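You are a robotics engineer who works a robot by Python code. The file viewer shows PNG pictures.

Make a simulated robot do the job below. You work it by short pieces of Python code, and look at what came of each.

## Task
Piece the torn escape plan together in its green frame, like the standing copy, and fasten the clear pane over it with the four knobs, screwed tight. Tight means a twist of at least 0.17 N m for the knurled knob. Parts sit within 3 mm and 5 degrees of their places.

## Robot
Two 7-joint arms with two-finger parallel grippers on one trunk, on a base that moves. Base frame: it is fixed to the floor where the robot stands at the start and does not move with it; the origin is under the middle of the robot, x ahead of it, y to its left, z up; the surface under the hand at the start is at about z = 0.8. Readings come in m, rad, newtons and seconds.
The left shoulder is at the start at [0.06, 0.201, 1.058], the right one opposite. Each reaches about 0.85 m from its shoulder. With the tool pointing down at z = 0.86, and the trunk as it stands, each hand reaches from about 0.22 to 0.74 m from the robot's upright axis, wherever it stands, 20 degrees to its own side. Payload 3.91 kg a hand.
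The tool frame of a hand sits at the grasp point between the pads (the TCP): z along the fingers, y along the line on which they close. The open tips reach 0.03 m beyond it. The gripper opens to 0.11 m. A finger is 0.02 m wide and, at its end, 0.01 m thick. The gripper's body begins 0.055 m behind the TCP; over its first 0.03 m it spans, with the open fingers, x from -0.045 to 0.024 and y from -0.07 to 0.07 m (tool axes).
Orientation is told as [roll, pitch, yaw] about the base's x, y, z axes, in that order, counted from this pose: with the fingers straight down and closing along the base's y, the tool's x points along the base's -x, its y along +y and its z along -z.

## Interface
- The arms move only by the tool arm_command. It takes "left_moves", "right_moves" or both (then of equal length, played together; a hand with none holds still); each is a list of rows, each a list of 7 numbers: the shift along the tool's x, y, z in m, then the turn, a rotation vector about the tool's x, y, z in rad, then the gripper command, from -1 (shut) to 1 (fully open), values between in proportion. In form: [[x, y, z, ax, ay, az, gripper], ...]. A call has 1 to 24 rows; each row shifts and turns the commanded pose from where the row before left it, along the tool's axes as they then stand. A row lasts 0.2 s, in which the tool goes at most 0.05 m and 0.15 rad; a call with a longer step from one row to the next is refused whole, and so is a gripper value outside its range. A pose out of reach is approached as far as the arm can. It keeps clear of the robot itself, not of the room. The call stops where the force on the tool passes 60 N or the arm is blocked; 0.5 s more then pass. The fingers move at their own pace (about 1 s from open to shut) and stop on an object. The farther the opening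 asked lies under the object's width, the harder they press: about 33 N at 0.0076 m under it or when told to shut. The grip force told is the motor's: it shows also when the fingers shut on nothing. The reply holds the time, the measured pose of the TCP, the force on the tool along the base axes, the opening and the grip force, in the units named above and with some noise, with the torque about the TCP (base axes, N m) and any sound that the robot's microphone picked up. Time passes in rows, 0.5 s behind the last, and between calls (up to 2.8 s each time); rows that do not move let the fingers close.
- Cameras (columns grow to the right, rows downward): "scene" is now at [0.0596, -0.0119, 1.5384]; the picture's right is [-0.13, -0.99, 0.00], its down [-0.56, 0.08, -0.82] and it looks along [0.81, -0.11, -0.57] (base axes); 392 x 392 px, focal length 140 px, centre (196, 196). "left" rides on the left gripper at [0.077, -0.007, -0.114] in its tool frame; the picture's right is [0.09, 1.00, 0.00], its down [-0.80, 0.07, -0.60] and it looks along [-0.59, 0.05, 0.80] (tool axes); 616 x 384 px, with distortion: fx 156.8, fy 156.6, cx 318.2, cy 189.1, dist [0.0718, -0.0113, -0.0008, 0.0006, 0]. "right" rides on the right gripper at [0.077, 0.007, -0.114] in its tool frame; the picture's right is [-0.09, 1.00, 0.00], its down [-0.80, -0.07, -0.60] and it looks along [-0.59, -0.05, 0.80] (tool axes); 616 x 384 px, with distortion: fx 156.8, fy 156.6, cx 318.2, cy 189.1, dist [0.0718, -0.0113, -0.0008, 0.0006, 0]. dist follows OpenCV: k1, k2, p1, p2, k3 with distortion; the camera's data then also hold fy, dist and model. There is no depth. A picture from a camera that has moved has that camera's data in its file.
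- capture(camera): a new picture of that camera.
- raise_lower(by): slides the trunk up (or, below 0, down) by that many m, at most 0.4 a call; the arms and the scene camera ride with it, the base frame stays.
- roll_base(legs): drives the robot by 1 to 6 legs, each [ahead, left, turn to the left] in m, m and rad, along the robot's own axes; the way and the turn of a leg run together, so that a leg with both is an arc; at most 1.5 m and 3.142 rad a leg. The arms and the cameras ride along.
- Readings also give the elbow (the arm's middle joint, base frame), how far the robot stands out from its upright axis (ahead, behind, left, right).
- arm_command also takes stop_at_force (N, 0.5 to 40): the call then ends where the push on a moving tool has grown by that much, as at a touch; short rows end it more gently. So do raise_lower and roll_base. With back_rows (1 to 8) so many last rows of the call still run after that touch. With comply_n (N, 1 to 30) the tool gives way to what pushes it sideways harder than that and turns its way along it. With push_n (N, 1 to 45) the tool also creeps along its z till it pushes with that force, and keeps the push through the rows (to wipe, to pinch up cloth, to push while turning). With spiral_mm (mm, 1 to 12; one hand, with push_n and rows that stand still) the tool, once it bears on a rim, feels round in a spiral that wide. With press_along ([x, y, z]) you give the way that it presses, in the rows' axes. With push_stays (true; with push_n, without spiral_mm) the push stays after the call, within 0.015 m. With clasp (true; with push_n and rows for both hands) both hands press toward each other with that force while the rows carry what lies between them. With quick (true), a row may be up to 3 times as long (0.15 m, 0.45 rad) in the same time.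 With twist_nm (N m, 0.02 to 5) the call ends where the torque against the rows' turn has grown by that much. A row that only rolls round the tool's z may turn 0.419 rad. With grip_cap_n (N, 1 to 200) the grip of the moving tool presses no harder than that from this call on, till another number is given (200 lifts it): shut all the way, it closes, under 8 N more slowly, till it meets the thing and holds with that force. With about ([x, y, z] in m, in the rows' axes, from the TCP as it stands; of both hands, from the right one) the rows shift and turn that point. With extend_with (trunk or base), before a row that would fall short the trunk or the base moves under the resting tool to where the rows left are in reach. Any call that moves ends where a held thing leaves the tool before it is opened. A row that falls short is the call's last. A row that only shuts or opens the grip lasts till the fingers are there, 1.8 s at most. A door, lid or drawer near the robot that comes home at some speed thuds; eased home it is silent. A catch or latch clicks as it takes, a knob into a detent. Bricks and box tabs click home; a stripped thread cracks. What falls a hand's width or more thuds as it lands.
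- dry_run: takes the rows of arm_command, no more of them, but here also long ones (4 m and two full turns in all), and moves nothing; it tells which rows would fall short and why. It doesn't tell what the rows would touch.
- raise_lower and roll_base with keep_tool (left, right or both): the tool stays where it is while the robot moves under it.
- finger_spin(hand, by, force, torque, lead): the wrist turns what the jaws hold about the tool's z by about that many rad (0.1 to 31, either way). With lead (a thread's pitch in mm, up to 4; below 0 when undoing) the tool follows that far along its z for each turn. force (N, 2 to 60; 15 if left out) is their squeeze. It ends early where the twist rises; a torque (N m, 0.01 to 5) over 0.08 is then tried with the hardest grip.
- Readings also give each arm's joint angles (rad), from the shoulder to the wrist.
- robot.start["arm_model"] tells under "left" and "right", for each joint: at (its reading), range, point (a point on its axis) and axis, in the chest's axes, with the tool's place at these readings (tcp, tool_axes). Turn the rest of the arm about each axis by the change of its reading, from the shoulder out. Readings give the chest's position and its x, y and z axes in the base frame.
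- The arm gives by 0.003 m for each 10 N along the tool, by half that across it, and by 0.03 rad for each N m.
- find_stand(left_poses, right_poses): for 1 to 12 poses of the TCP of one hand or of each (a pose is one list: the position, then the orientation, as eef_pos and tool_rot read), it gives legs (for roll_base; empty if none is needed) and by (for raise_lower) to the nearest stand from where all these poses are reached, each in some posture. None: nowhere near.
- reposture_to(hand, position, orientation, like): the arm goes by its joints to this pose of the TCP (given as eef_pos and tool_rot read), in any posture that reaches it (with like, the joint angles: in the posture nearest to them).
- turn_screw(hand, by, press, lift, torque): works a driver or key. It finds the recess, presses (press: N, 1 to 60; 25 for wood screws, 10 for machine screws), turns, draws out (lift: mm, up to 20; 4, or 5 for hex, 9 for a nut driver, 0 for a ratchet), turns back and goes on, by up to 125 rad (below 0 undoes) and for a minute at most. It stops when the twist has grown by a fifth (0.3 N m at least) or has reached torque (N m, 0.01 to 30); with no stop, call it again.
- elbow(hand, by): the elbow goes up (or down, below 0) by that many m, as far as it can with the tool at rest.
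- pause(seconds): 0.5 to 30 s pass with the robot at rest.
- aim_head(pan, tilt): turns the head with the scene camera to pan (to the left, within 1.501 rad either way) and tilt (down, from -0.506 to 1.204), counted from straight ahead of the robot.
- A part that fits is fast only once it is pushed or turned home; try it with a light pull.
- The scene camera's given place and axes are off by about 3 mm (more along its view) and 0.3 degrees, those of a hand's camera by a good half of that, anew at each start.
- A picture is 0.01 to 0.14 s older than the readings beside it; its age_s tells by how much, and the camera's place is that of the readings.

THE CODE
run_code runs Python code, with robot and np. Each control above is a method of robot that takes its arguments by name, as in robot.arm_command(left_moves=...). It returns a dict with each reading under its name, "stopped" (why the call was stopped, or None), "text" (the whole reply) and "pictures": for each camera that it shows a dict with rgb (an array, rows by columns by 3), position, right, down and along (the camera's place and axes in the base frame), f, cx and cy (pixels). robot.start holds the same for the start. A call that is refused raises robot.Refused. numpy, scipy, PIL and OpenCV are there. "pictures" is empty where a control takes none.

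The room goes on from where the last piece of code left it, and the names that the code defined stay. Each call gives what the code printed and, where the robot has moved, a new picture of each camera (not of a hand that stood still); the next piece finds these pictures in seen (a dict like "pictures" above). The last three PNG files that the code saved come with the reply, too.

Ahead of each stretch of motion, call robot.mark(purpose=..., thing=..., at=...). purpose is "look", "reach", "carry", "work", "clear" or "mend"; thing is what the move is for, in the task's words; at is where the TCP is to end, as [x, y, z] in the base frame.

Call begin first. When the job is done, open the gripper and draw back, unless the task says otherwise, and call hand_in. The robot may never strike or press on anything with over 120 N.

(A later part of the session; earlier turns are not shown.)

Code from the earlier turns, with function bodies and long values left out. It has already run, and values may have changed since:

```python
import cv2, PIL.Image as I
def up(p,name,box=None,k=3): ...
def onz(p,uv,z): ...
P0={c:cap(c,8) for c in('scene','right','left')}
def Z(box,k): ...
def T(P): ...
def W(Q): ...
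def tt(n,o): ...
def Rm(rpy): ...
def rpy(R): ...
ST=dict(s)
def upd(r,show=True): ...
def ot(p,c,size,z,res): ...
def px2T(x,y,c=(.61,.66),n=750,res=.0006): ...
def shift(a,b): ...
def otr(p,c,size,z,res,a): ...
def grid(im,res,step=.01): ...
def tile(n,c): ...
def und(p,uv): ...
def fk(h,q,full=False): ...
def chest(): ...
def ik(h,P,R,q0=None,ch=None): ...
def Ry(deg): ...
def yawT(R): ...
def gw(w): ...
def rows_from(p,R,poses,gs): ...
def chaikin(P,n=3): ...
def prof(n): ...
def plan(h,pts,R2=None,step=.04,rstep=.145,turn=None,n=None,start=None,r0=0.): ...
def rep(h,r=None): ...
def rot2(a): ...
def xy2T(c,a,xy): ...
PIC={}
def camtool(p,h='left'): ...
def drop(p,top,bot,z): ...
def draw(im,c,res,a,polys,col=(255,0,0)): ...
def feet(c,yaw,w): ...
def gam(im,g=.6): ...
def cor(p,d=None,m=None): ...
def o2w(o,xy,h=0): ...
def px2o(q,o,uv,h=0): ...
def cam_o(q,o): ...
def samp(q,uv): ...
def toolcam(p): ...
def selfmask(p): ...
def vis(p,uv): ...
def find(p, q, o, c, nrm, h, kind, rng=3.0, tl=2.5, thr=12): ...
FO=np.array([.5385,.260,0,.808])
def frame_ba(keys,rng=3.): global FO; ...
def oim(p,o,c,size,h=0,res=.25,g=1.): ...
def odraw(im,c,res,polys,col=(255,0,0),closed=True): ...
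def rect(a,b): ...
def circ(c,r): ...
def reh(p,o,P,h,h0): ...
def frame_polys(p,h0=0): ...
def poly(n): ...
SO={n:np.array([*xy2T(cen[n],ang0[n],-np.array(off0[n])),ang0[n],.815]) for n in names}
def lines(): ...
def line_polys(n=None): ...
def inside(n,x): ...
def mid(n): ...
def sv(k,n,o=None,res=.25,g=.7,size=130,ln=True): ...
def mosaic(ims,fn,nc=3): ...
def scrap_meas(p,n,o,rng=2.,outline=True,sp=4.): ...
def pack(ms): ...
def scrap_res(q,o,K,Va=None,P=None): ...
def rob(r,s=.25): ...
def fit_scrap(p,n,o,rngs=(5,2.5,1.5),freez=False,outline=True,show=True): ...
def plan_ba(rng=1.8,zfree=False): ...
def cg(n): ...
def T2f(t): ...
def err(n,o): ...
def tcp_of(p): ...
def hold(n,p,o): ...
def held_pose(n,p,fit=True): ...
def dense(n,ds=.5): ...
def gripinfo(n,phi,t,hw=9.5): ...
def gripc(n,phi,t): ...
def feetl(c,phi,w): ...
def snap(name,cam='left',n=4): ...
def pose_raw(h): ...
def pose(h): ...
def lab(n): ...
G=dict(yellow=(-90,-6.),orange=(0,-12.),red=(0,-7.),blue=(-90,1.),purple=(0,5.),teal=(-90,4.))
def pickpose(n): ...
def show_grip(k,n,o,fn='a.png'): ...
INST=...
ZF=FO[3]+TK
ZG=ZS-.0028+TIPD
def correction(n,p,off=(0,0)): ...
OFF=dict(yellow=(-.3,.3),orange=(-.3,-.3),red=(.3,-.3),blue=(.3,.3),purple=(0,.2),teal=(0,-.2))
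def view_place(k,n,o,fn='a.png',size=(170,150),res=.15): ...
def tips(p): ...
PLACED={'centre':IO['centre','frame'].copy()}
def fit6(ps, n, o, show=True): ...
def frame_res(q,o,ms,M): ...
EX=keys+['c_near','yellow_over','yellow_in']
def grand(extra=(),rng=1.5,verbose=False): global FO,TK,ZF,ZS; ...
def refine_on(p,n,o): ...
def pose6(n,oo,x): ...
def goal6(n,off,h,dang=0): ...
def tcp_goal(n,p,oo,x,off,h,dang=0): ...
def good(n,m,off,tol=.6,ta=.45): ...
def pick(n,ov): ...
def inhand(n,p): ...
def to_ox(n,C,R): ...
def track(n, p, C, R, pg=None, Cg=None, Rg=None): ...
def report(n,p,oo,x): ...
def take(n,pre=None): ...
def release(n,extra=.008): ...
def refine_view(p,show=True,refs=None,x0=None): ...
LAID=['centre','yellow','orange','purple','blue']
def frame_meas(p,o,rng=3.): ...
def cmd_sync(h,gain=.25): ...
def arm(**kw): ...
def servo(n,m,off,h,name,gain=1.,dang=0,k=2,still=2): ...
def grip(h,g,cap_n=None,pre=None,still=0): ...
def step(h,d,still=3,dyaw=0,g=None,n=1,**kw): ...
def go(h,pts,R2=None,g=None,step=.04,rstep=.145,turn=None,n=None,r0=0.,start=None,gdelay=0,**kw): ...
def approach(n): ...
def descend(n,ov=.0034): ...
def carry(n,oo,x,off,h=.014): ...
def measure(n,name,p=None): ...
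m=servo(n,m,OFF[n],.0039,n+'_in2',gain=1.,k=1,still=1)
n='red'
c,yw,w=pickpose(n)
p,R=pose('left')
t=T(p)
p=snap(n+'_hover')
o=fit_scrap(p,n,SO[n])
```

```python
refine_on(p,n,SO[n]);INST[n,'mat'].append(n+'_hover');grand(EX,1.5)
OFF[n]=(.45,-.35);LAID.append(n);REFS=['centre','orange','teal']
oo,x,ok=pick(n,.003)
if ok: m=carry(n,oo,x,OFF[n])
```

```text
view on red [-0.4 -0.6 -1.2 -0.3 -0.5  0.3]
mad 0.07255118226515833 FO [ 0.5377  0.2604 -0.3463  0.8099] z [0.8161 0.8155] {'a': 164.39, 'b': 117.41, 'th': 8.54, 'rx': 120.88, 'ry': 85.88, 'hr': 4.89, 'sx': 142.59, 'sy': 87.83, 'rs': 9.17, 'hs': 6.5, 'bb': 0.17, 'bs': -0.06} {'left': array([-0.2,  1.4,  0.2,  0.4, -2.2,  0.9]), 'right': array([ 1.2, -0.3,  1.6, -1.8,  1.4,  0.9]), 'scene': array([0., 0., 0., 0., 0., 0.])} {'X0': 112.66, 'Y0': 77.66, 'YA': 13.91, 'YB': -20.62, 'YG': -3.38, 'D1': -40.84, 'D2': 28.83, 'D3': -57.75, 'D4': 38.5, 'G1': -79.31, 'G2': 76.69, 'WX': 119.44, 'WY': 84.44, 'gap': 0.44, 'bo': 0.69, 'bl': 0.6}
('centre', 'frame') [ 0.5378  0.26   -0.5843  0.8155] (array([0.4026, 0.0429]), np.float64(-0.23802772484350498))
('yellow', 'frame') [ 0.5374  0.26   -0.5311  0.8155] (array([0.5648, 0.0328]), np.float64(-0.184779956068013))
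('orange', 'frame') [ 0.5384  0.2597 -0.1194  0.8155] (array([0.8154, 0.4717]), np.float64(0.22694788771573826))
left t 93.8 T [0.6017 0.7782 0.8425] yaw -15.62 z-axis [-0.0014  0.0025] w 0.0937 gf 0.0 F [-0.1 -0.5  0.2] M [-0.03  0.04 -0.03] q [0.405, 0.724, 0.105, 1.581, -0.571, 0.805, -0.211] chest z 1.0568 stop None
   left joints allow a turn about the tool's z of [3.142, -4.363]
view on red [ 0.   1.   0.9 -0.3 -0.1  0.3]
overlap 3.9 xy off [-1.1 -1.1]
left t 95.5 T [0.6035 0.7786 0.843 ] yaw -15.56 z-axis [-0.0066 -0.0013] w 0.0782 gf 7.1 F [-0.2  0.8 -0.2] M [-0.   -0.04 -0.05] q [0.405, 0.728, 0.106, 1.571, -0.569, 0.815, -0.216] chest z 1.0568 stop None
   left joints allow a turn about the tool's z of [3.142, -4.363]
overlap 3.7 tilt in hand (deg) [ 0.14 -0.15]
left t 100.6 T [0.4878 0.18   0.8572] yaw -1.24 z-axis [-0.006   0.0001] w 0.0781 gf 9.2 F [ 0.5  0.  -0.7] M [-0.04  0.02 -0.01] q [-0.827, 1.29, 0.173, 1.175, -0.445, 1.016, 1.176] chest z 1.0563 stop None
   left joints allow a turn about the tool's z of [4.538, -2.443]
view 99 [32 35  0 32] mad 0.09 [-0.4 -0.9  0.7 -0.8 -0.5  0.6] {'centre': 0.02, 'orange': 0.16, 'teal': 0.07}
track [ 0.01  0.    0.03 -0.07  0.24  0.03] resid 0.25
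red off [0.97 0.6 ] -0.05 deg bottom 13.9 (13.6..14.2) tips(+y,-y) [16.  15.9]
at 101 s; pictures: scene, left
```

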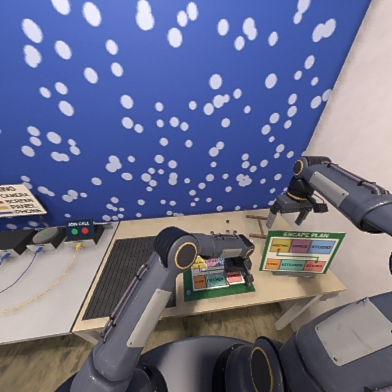

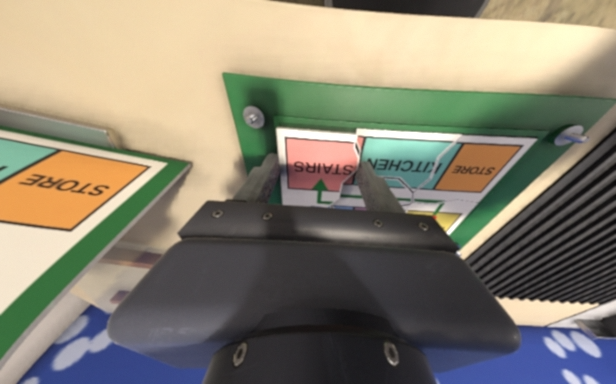

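```python
REFS=['centre','teal']
m=servo(n,m,OFF[n],.007,n+'_near',still=1)
e,da=err(n,m[1])
if good(n,m,OFF[n],1.): m=servo(n,m,OFF[n],.0035,n+'_in',gain=.7)
```

```text
F [-0.4, 0.5, 0.3] M [-0.0216  0.0231  0.02  ] w 0.0781 None
view 97 [31 34  0 32] mad 0.07 [-0.4 -0.5 -0.3 -0.9 -0.1 -0.5] {'centre': 0.03, 'teal': 0.05}
track [-0.   -0.    0.02 -0.05  0.22  0.04] resid 0.27
red off [-0.18 -1.66] -0.09 deg bottom 7.2 (7.0..7.3) tips(+y,-y) [9.  9.2]
at 101 s; pictures: scene, left
```

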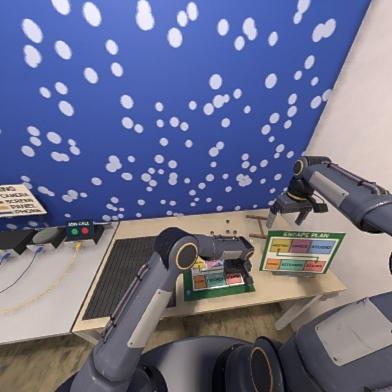

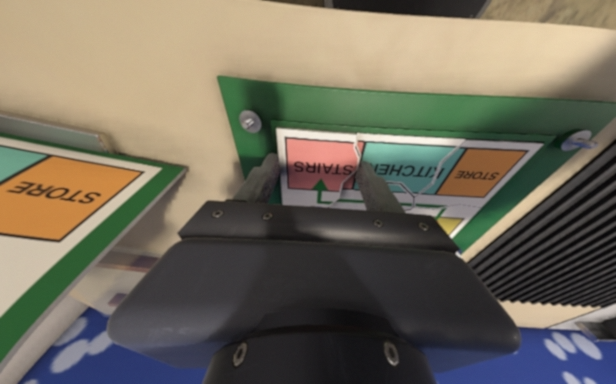

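```python
m=servo(n,m,OFF[n],.004,n+'_in',gain=.7)
if good(n,m,OFF[n],.6) and m[1][3]-ZF<.0041: release(n)
```

```text
F [0.55, 0.38, 0.33] M [ 0.0042 -0.0091 -0.01  ] w 0.0781 None
view 98 [31 35  0 32] mad 0.07 [-0.6 -0.5 -1.1 -0.1 -0.4 -0.9] {'teal': 0.07}
track [ 0.    0.03 -0.02 -0.07  0.22  0.04] resid 0.28
red off [-0.57 -0.74] -0.06 deg bottom 3.6 (3.4..3.8) tips(+y,-y) [5.5 5.6]
at 102 s; pictures: scene, left
```

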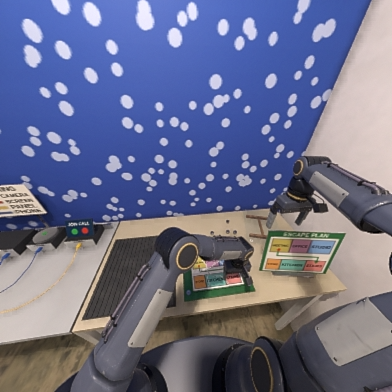

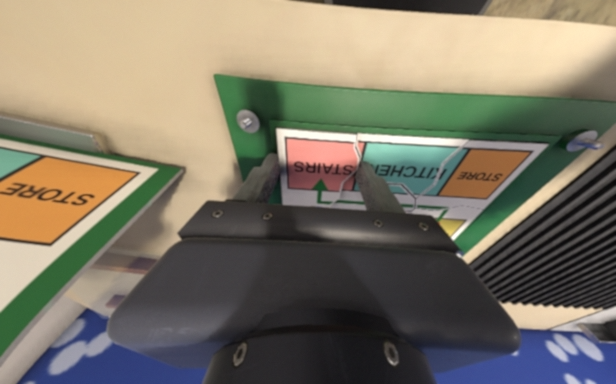

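```python
robot.mark(purpose='clear',thing=lab(n),at=(pose('left')[0]+[0,0,.05]).tolist())
r=grip('left',gw(ST['left_grip_width']+.008),pre=[.0005,-.0003,0])
p=snap(n+'_rel');refine_view(p)
oo,x=to_ox(n,*track(n,p,*goal6(n,OFF[n],.0005)));report(n,p,oo,x);PLACED[n]=oo
view_place(n+'_rel',n,np.r_[oo[:3],ZF])
up(PIC['purple_rel'],'b.png',(0,150,190,330),7)
up(PIC['blue_rel'],'c.png',(430,90,616,320),6)
```

```text
left t 103.1 T [0.4883 0.1803 0.8452] yaw -1.18 z-axis [-0.0012 -0.008 ] w 0.0864 gf 0.0 F [ 0.2  0.7 -0.1] M [ 0.01 -0.02  0.03] q [-0.826, 1.302, 0.166, 1.19, -0.452, 0.979, 1.182] chest z 1.0563 stop None
   left joints allow a turn about the tool's z of [4.538, -2.443]
view 96 [29 35  0 32] mad 0.08 [ 0.3 -0.6 -0.1 -0.8  0.3 -1.4] {'teal': 0.05}
track [-0.13  0.67 -0.94  0.08 -0.08 -0.13] resid 0.28
red off [0.32 0.32] -0.15 deg bottom -0.4 (-0.6..-0.3) tips(+y,-y) [5.3 6.2]
at 103 s; pictures: scene, left, a.png, b.png, c.png
```

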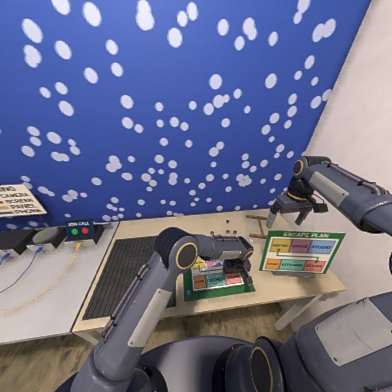

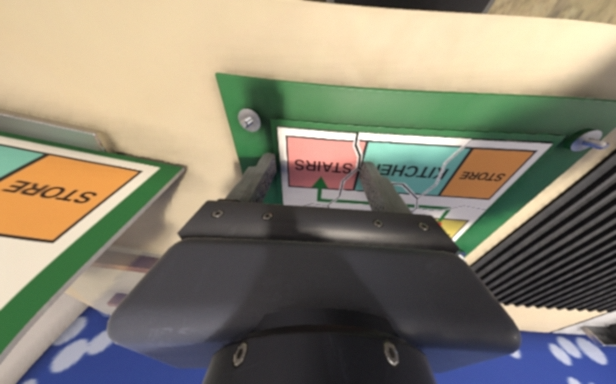

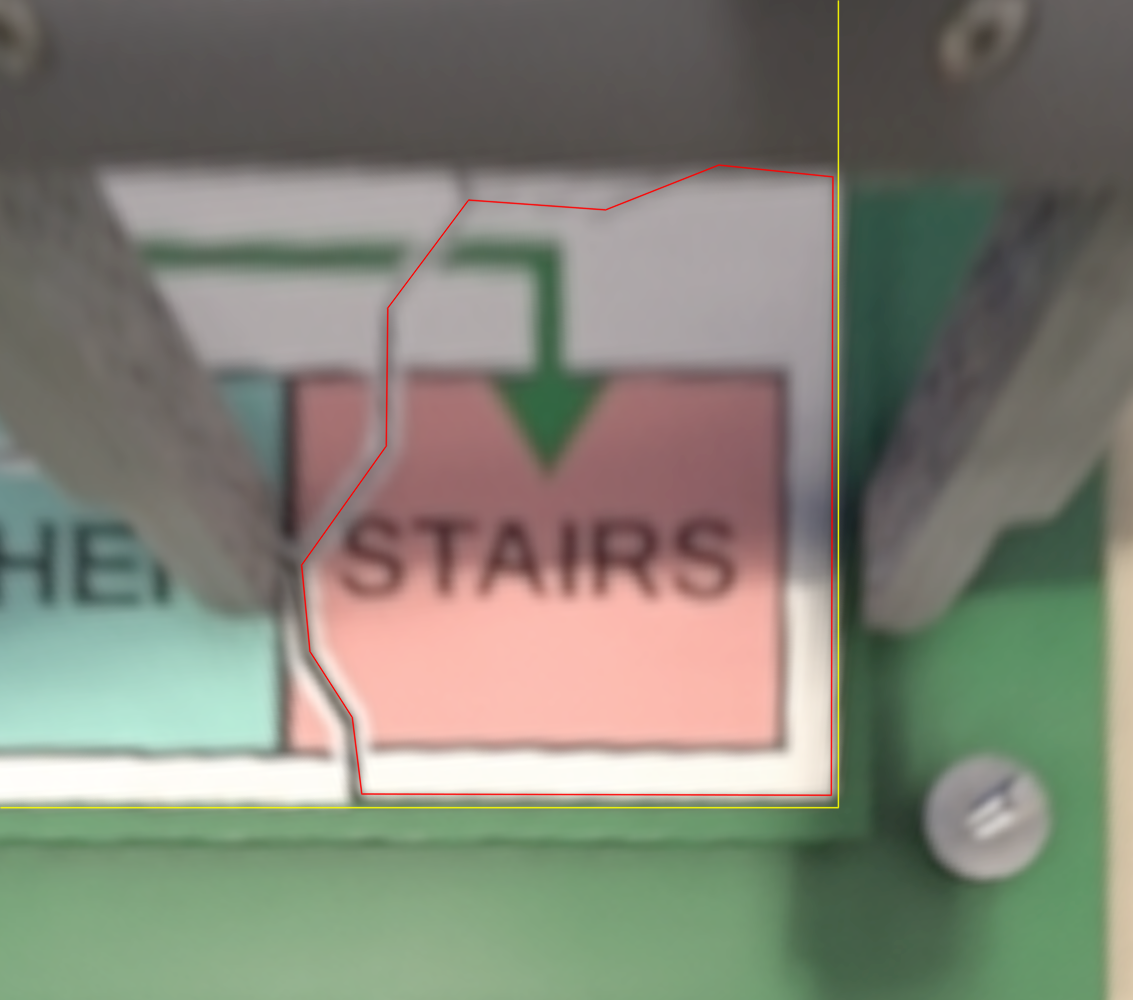

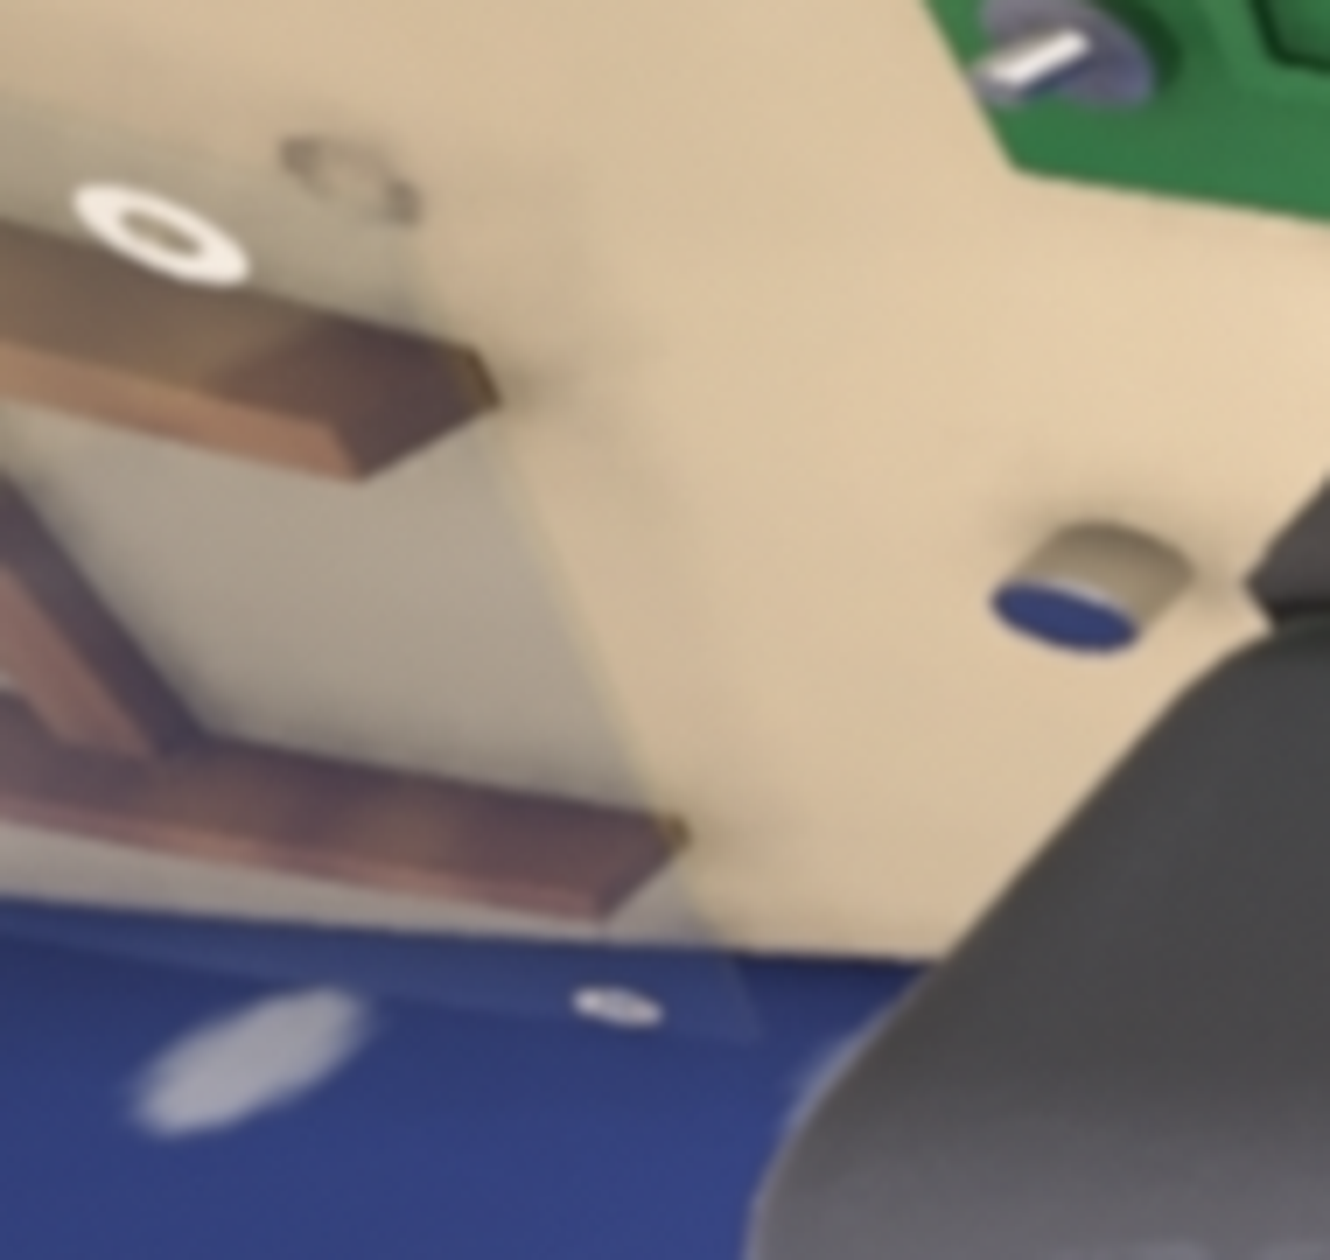

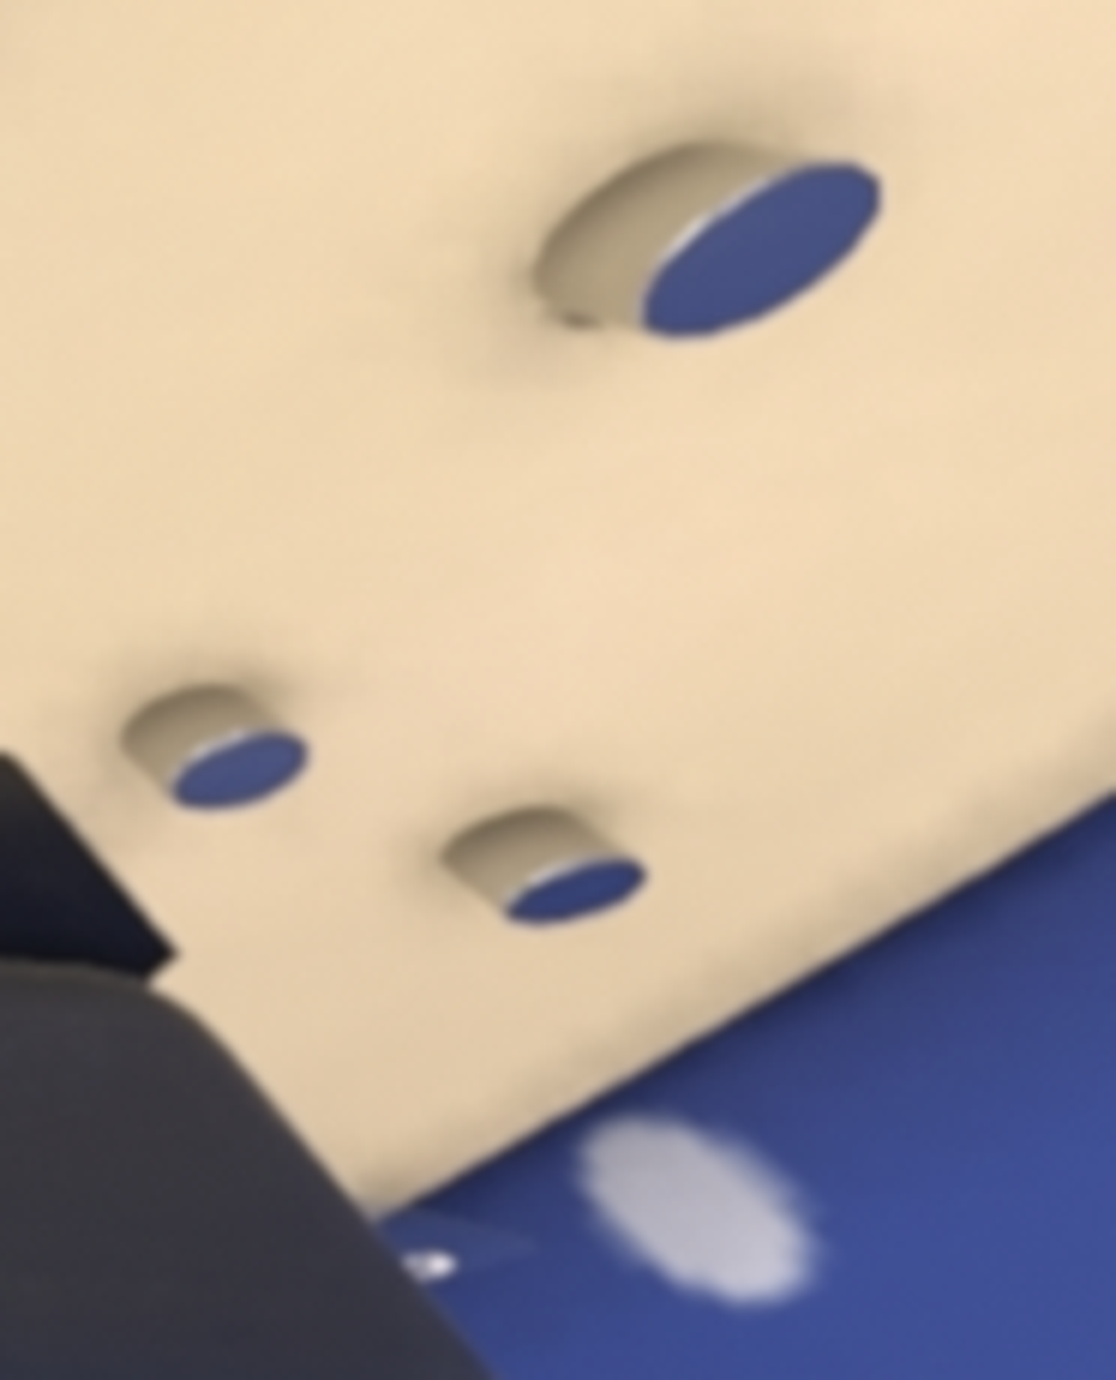

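```python
pp=cor(PIC['purple_rel']);pb=cor(PIC['blue_rel']);b_=Z((0,150),7);c_=Z((430,90),6)
r0_,l0_=cor(P0['right']),cor(P0['left']);ra=Z((250,130),8);lb=Z((0,90),7)
RN=tt('ring near left',[(r0_,ra(895,492)),(l0_,lb(484,617)),(pp,b_(161,234))])
RF=tt('ring far left',[(pb,c_(428,1263)),(l0_,lb(389,986)),(pp,b_(617,1005))])
ZP=RN[2];print('near right',T(onz(r0_,ra(513,241),ZP)))
tt('rest top',[(l0_,lb(484,707)),(pp,b_(362,482)),(r0_,ra(790,585))]);tt('rest bottom',[(l0_,lb(548,665)),(pp,b_(501,404))])
print('pane far left corner',T(onz(pp,b_(765,1042),ZP)))
K4=tt('knob4 top',[(pp,b_(1065,617)),(pb,c_(761,250))])
for q_ in((240,771),(574,890)):print('knob',T(onz(pb,c_(*q_),K4[2])))
a=T(RF)-T(RN);PA=np.rad2deg(np.arctan2(a[0],-a[1]));print(np.linalg.norm(a[:2]),PA)
PO=np.array([*xy2T(T(RN)[:2],PA,[142.6,-87.8]),PA,ZP]);print(PO)
ims=[]
for k in('purple_rel','p0left','p0right','p1right'):
    im=oim(PIC[k],PO,[0,0],(400,300),res=.5);odraw(im,[0,0],.5,[circ([i*142.6,j*87.8],10) for i in(1,-1) for j in(1,-1)]);ims.append(im)
mosaic(ims,'a.png',2)
mosaic([grid(oim(PIC['purple_rel'],PO,[-142.6,87.8],(70,70),res=.14),.00014),grid(oim(PIC['blue_rel'],[*T(K4)[:2],0,K4[2]],[0,0],(70,70),res=.14),.00014),grid(oim(PIC['orange_rel'],FO,[142.6,-87.8],(70,70),h=6.5,res=.14),.00014),
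 grid(oim(PIC['yellow_rel'],FO,[-142.6,-87.8],(70,70),h=6.5,res=.14),.00014),grid(oim(PIC['red_rel'],FO,[142.6,-87.8],(70,70),h=6.5,res=.14),.00014),grid(oim(PIC['c_rel'],FO,[142.6,-87.8],(70,70),h=6.5,res=.14),.00014)],'b.png')
for k in('orange_rel','yellow_rel','c_rel'):print(cam_o(cor(PIC[k]),FO),cor(PIC[k])['position'][2]-FO[3]-.0065)
up(snap('s_red','scene',6),'c.png',(0,100,392,392),4)
```

```text
ring near left [ 0.6151 -0.2828  0.8236] [ 0.677  -0.0011  0.8236] [array([-0.03,  0.15]), array([ 0.19, -0.04]), array([-0.47, -0.33])]
ring far left [ 0.8344 -0.4826  0.8198] [ 0.9596 -0.0915  0.8198] [array([-0.39,  0.44]), array([-0.19, -0.04]), array([ 1.34, -0.15])]
near right [ 0.6265 -0.1687  0.8236]
rest top [ 0.6609 -0.3198  0.8203] [ 0.7341 -0.0157  0.8203] [array([-0.,  0.]), array([ 0.01, -0.18]), array([-0.  ,  0.06])]
rest bottom [ 0.6625 -0.3294  0.795 ] [ 0.7395 -0.0237  0.795 ] [array([-0.94,  0.71]), array([ 1.6 , -1.76])]
pane far left corner [ 0.9712 -0.0625  0.8236]
knob4 top [0.594  0.0055 0.9689] [0.5378 0.2523 0.9689] [array([  156966.49, -1017065.48]), array([156561.78,     71.49])]
knob [0.5652 0.2578 0.9689]
knob [0.5604 0.2594 0.9689]
0.2967548464887645 72.2632548816344
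[ 0.786  -0.1281 72.2633  0.8236]
[ -74.8647 -130.2891] 0.14353215347254594
[-166.05     31.7296] 0.1427775973462943
[-18.1433 -68.0003] 0.13876721653417828
at 103 s; pictures: a.png, b.png, c.png
```

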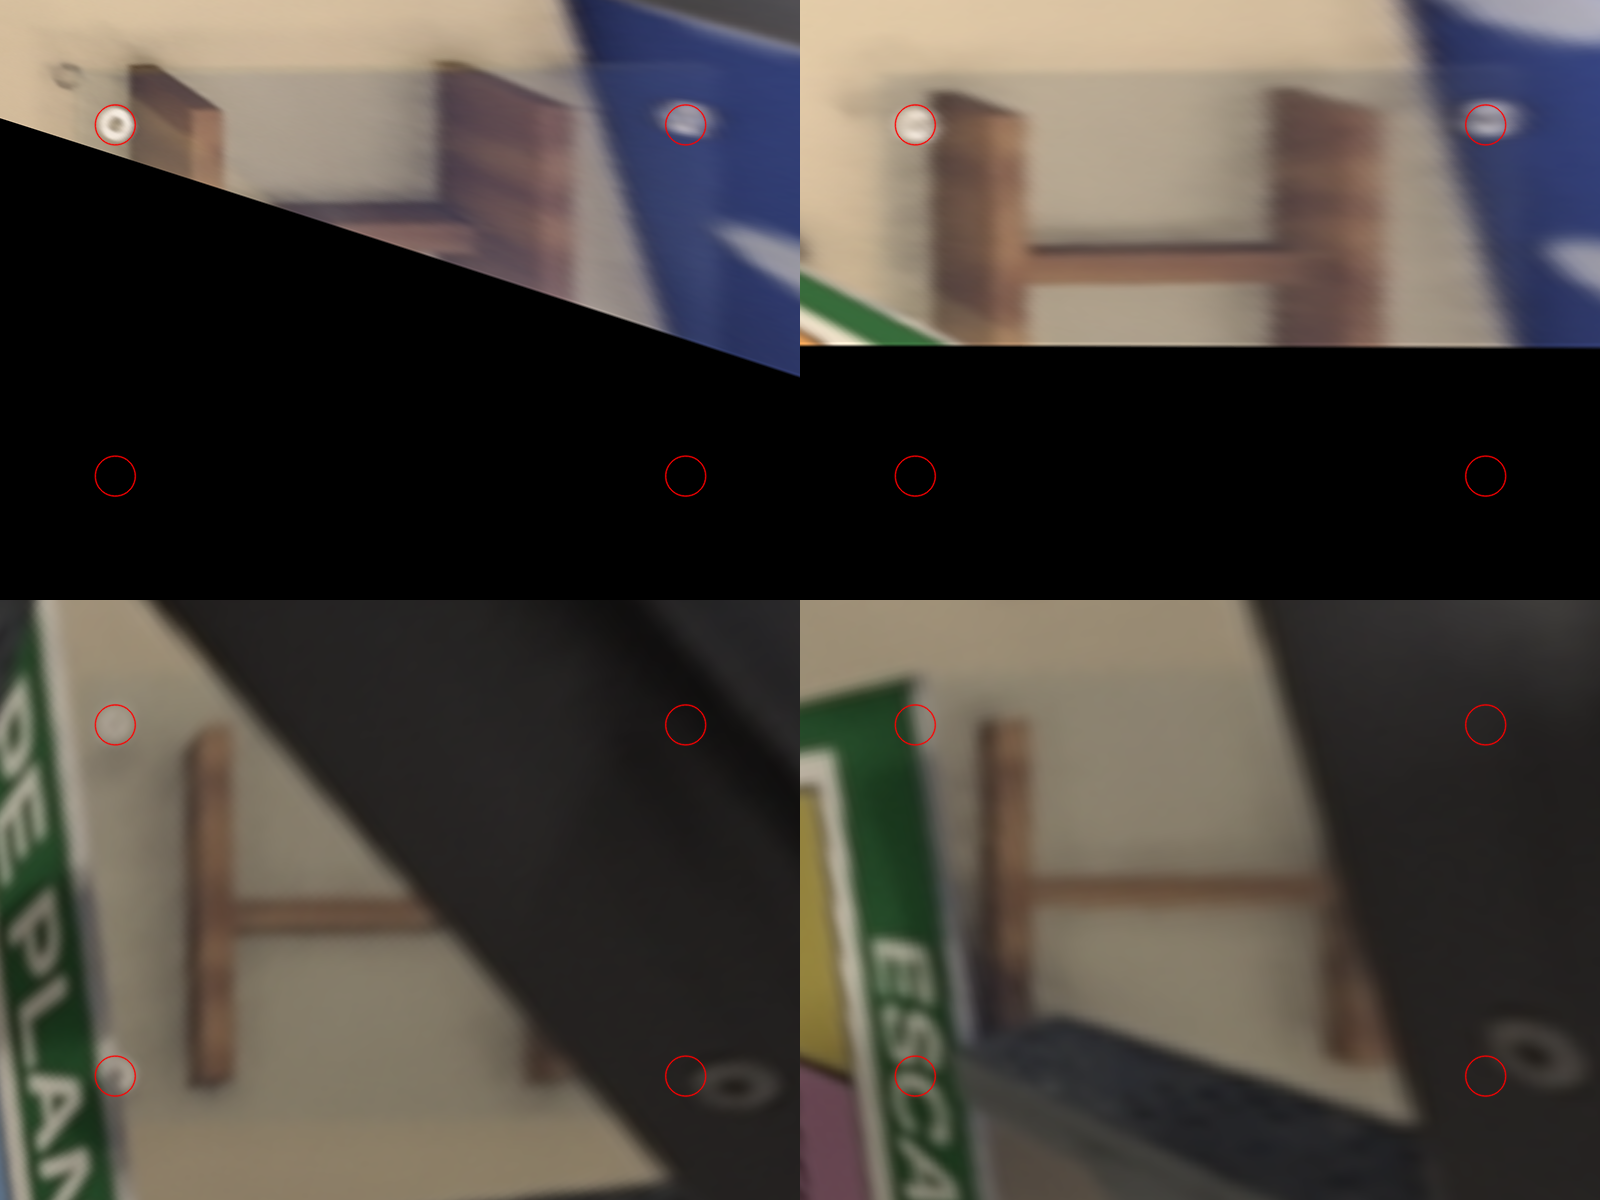

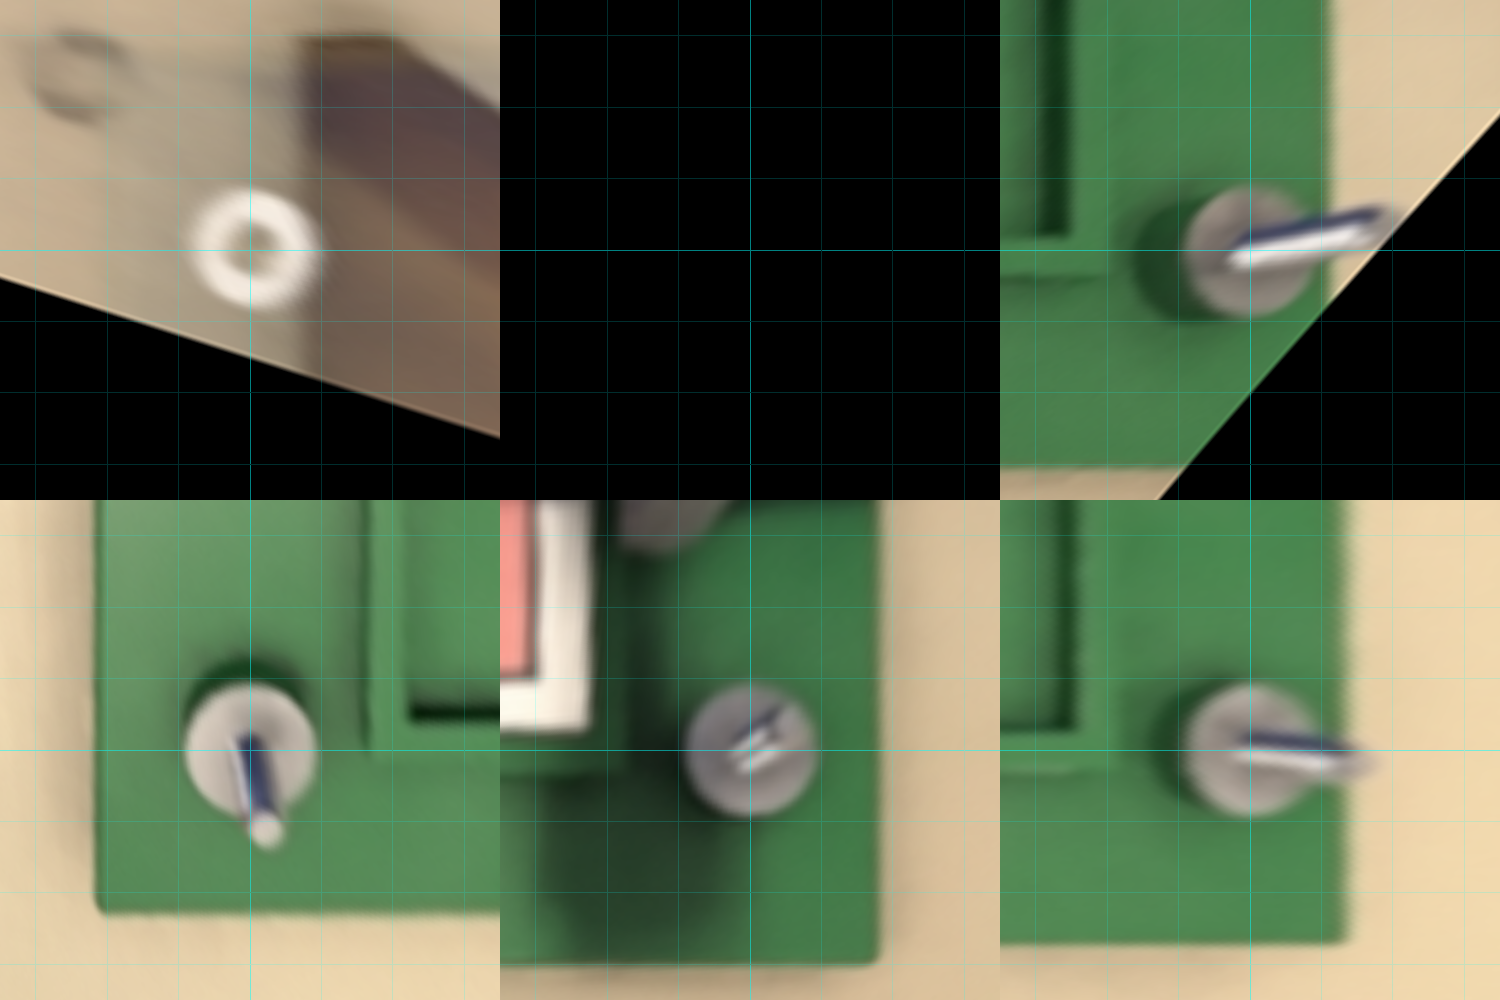

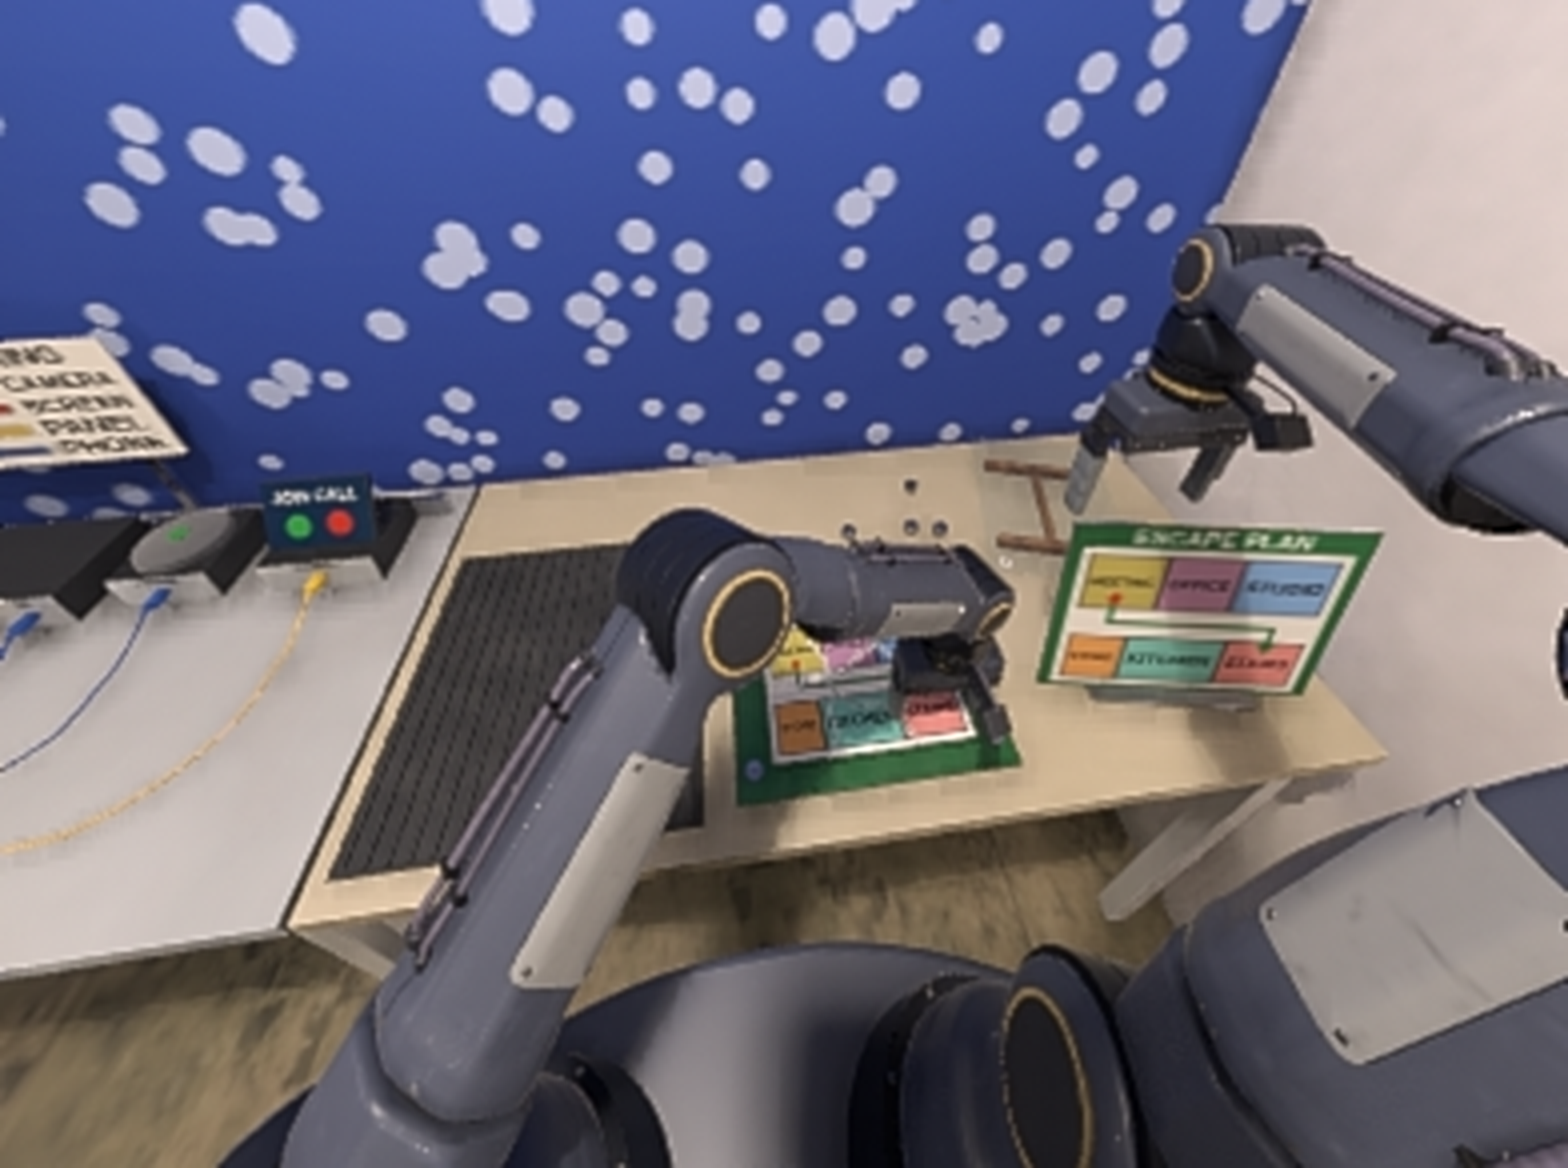

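```python
mosaic([cv2.resize(gam(PIC[k]['rgb'],.55),None,fx=1.25,fy=1.25,interpolation=cv2.INTER_CUBIC) for k in('teal_rel','yellow_rel','orange_hover','c_hover','p0right','p1right')],'a.png',2)
tt('trunk corner',[(cor(PIC['teal_rel']),(107,205)),(cor(PIC['teal_over']),(118,192)),(cor(PIC['yellow_rel']),(75,240))])
up(gam(PIC['p1right']['rgb'],.8),'b.png',(0,0,400,384),3)
up(P0['scene'],'c.png',(200,0,392,392),3)
```

```text
trunk corner [0.2481 0.0665 0.7859] [0.1979 0.1637 0.7859] [array([ 0.39, -2.5 ]), array([-0.84,  1.58]), array([0.37, 0.65])]
at 103 s; pictures: a.png, b.png, c.png
```

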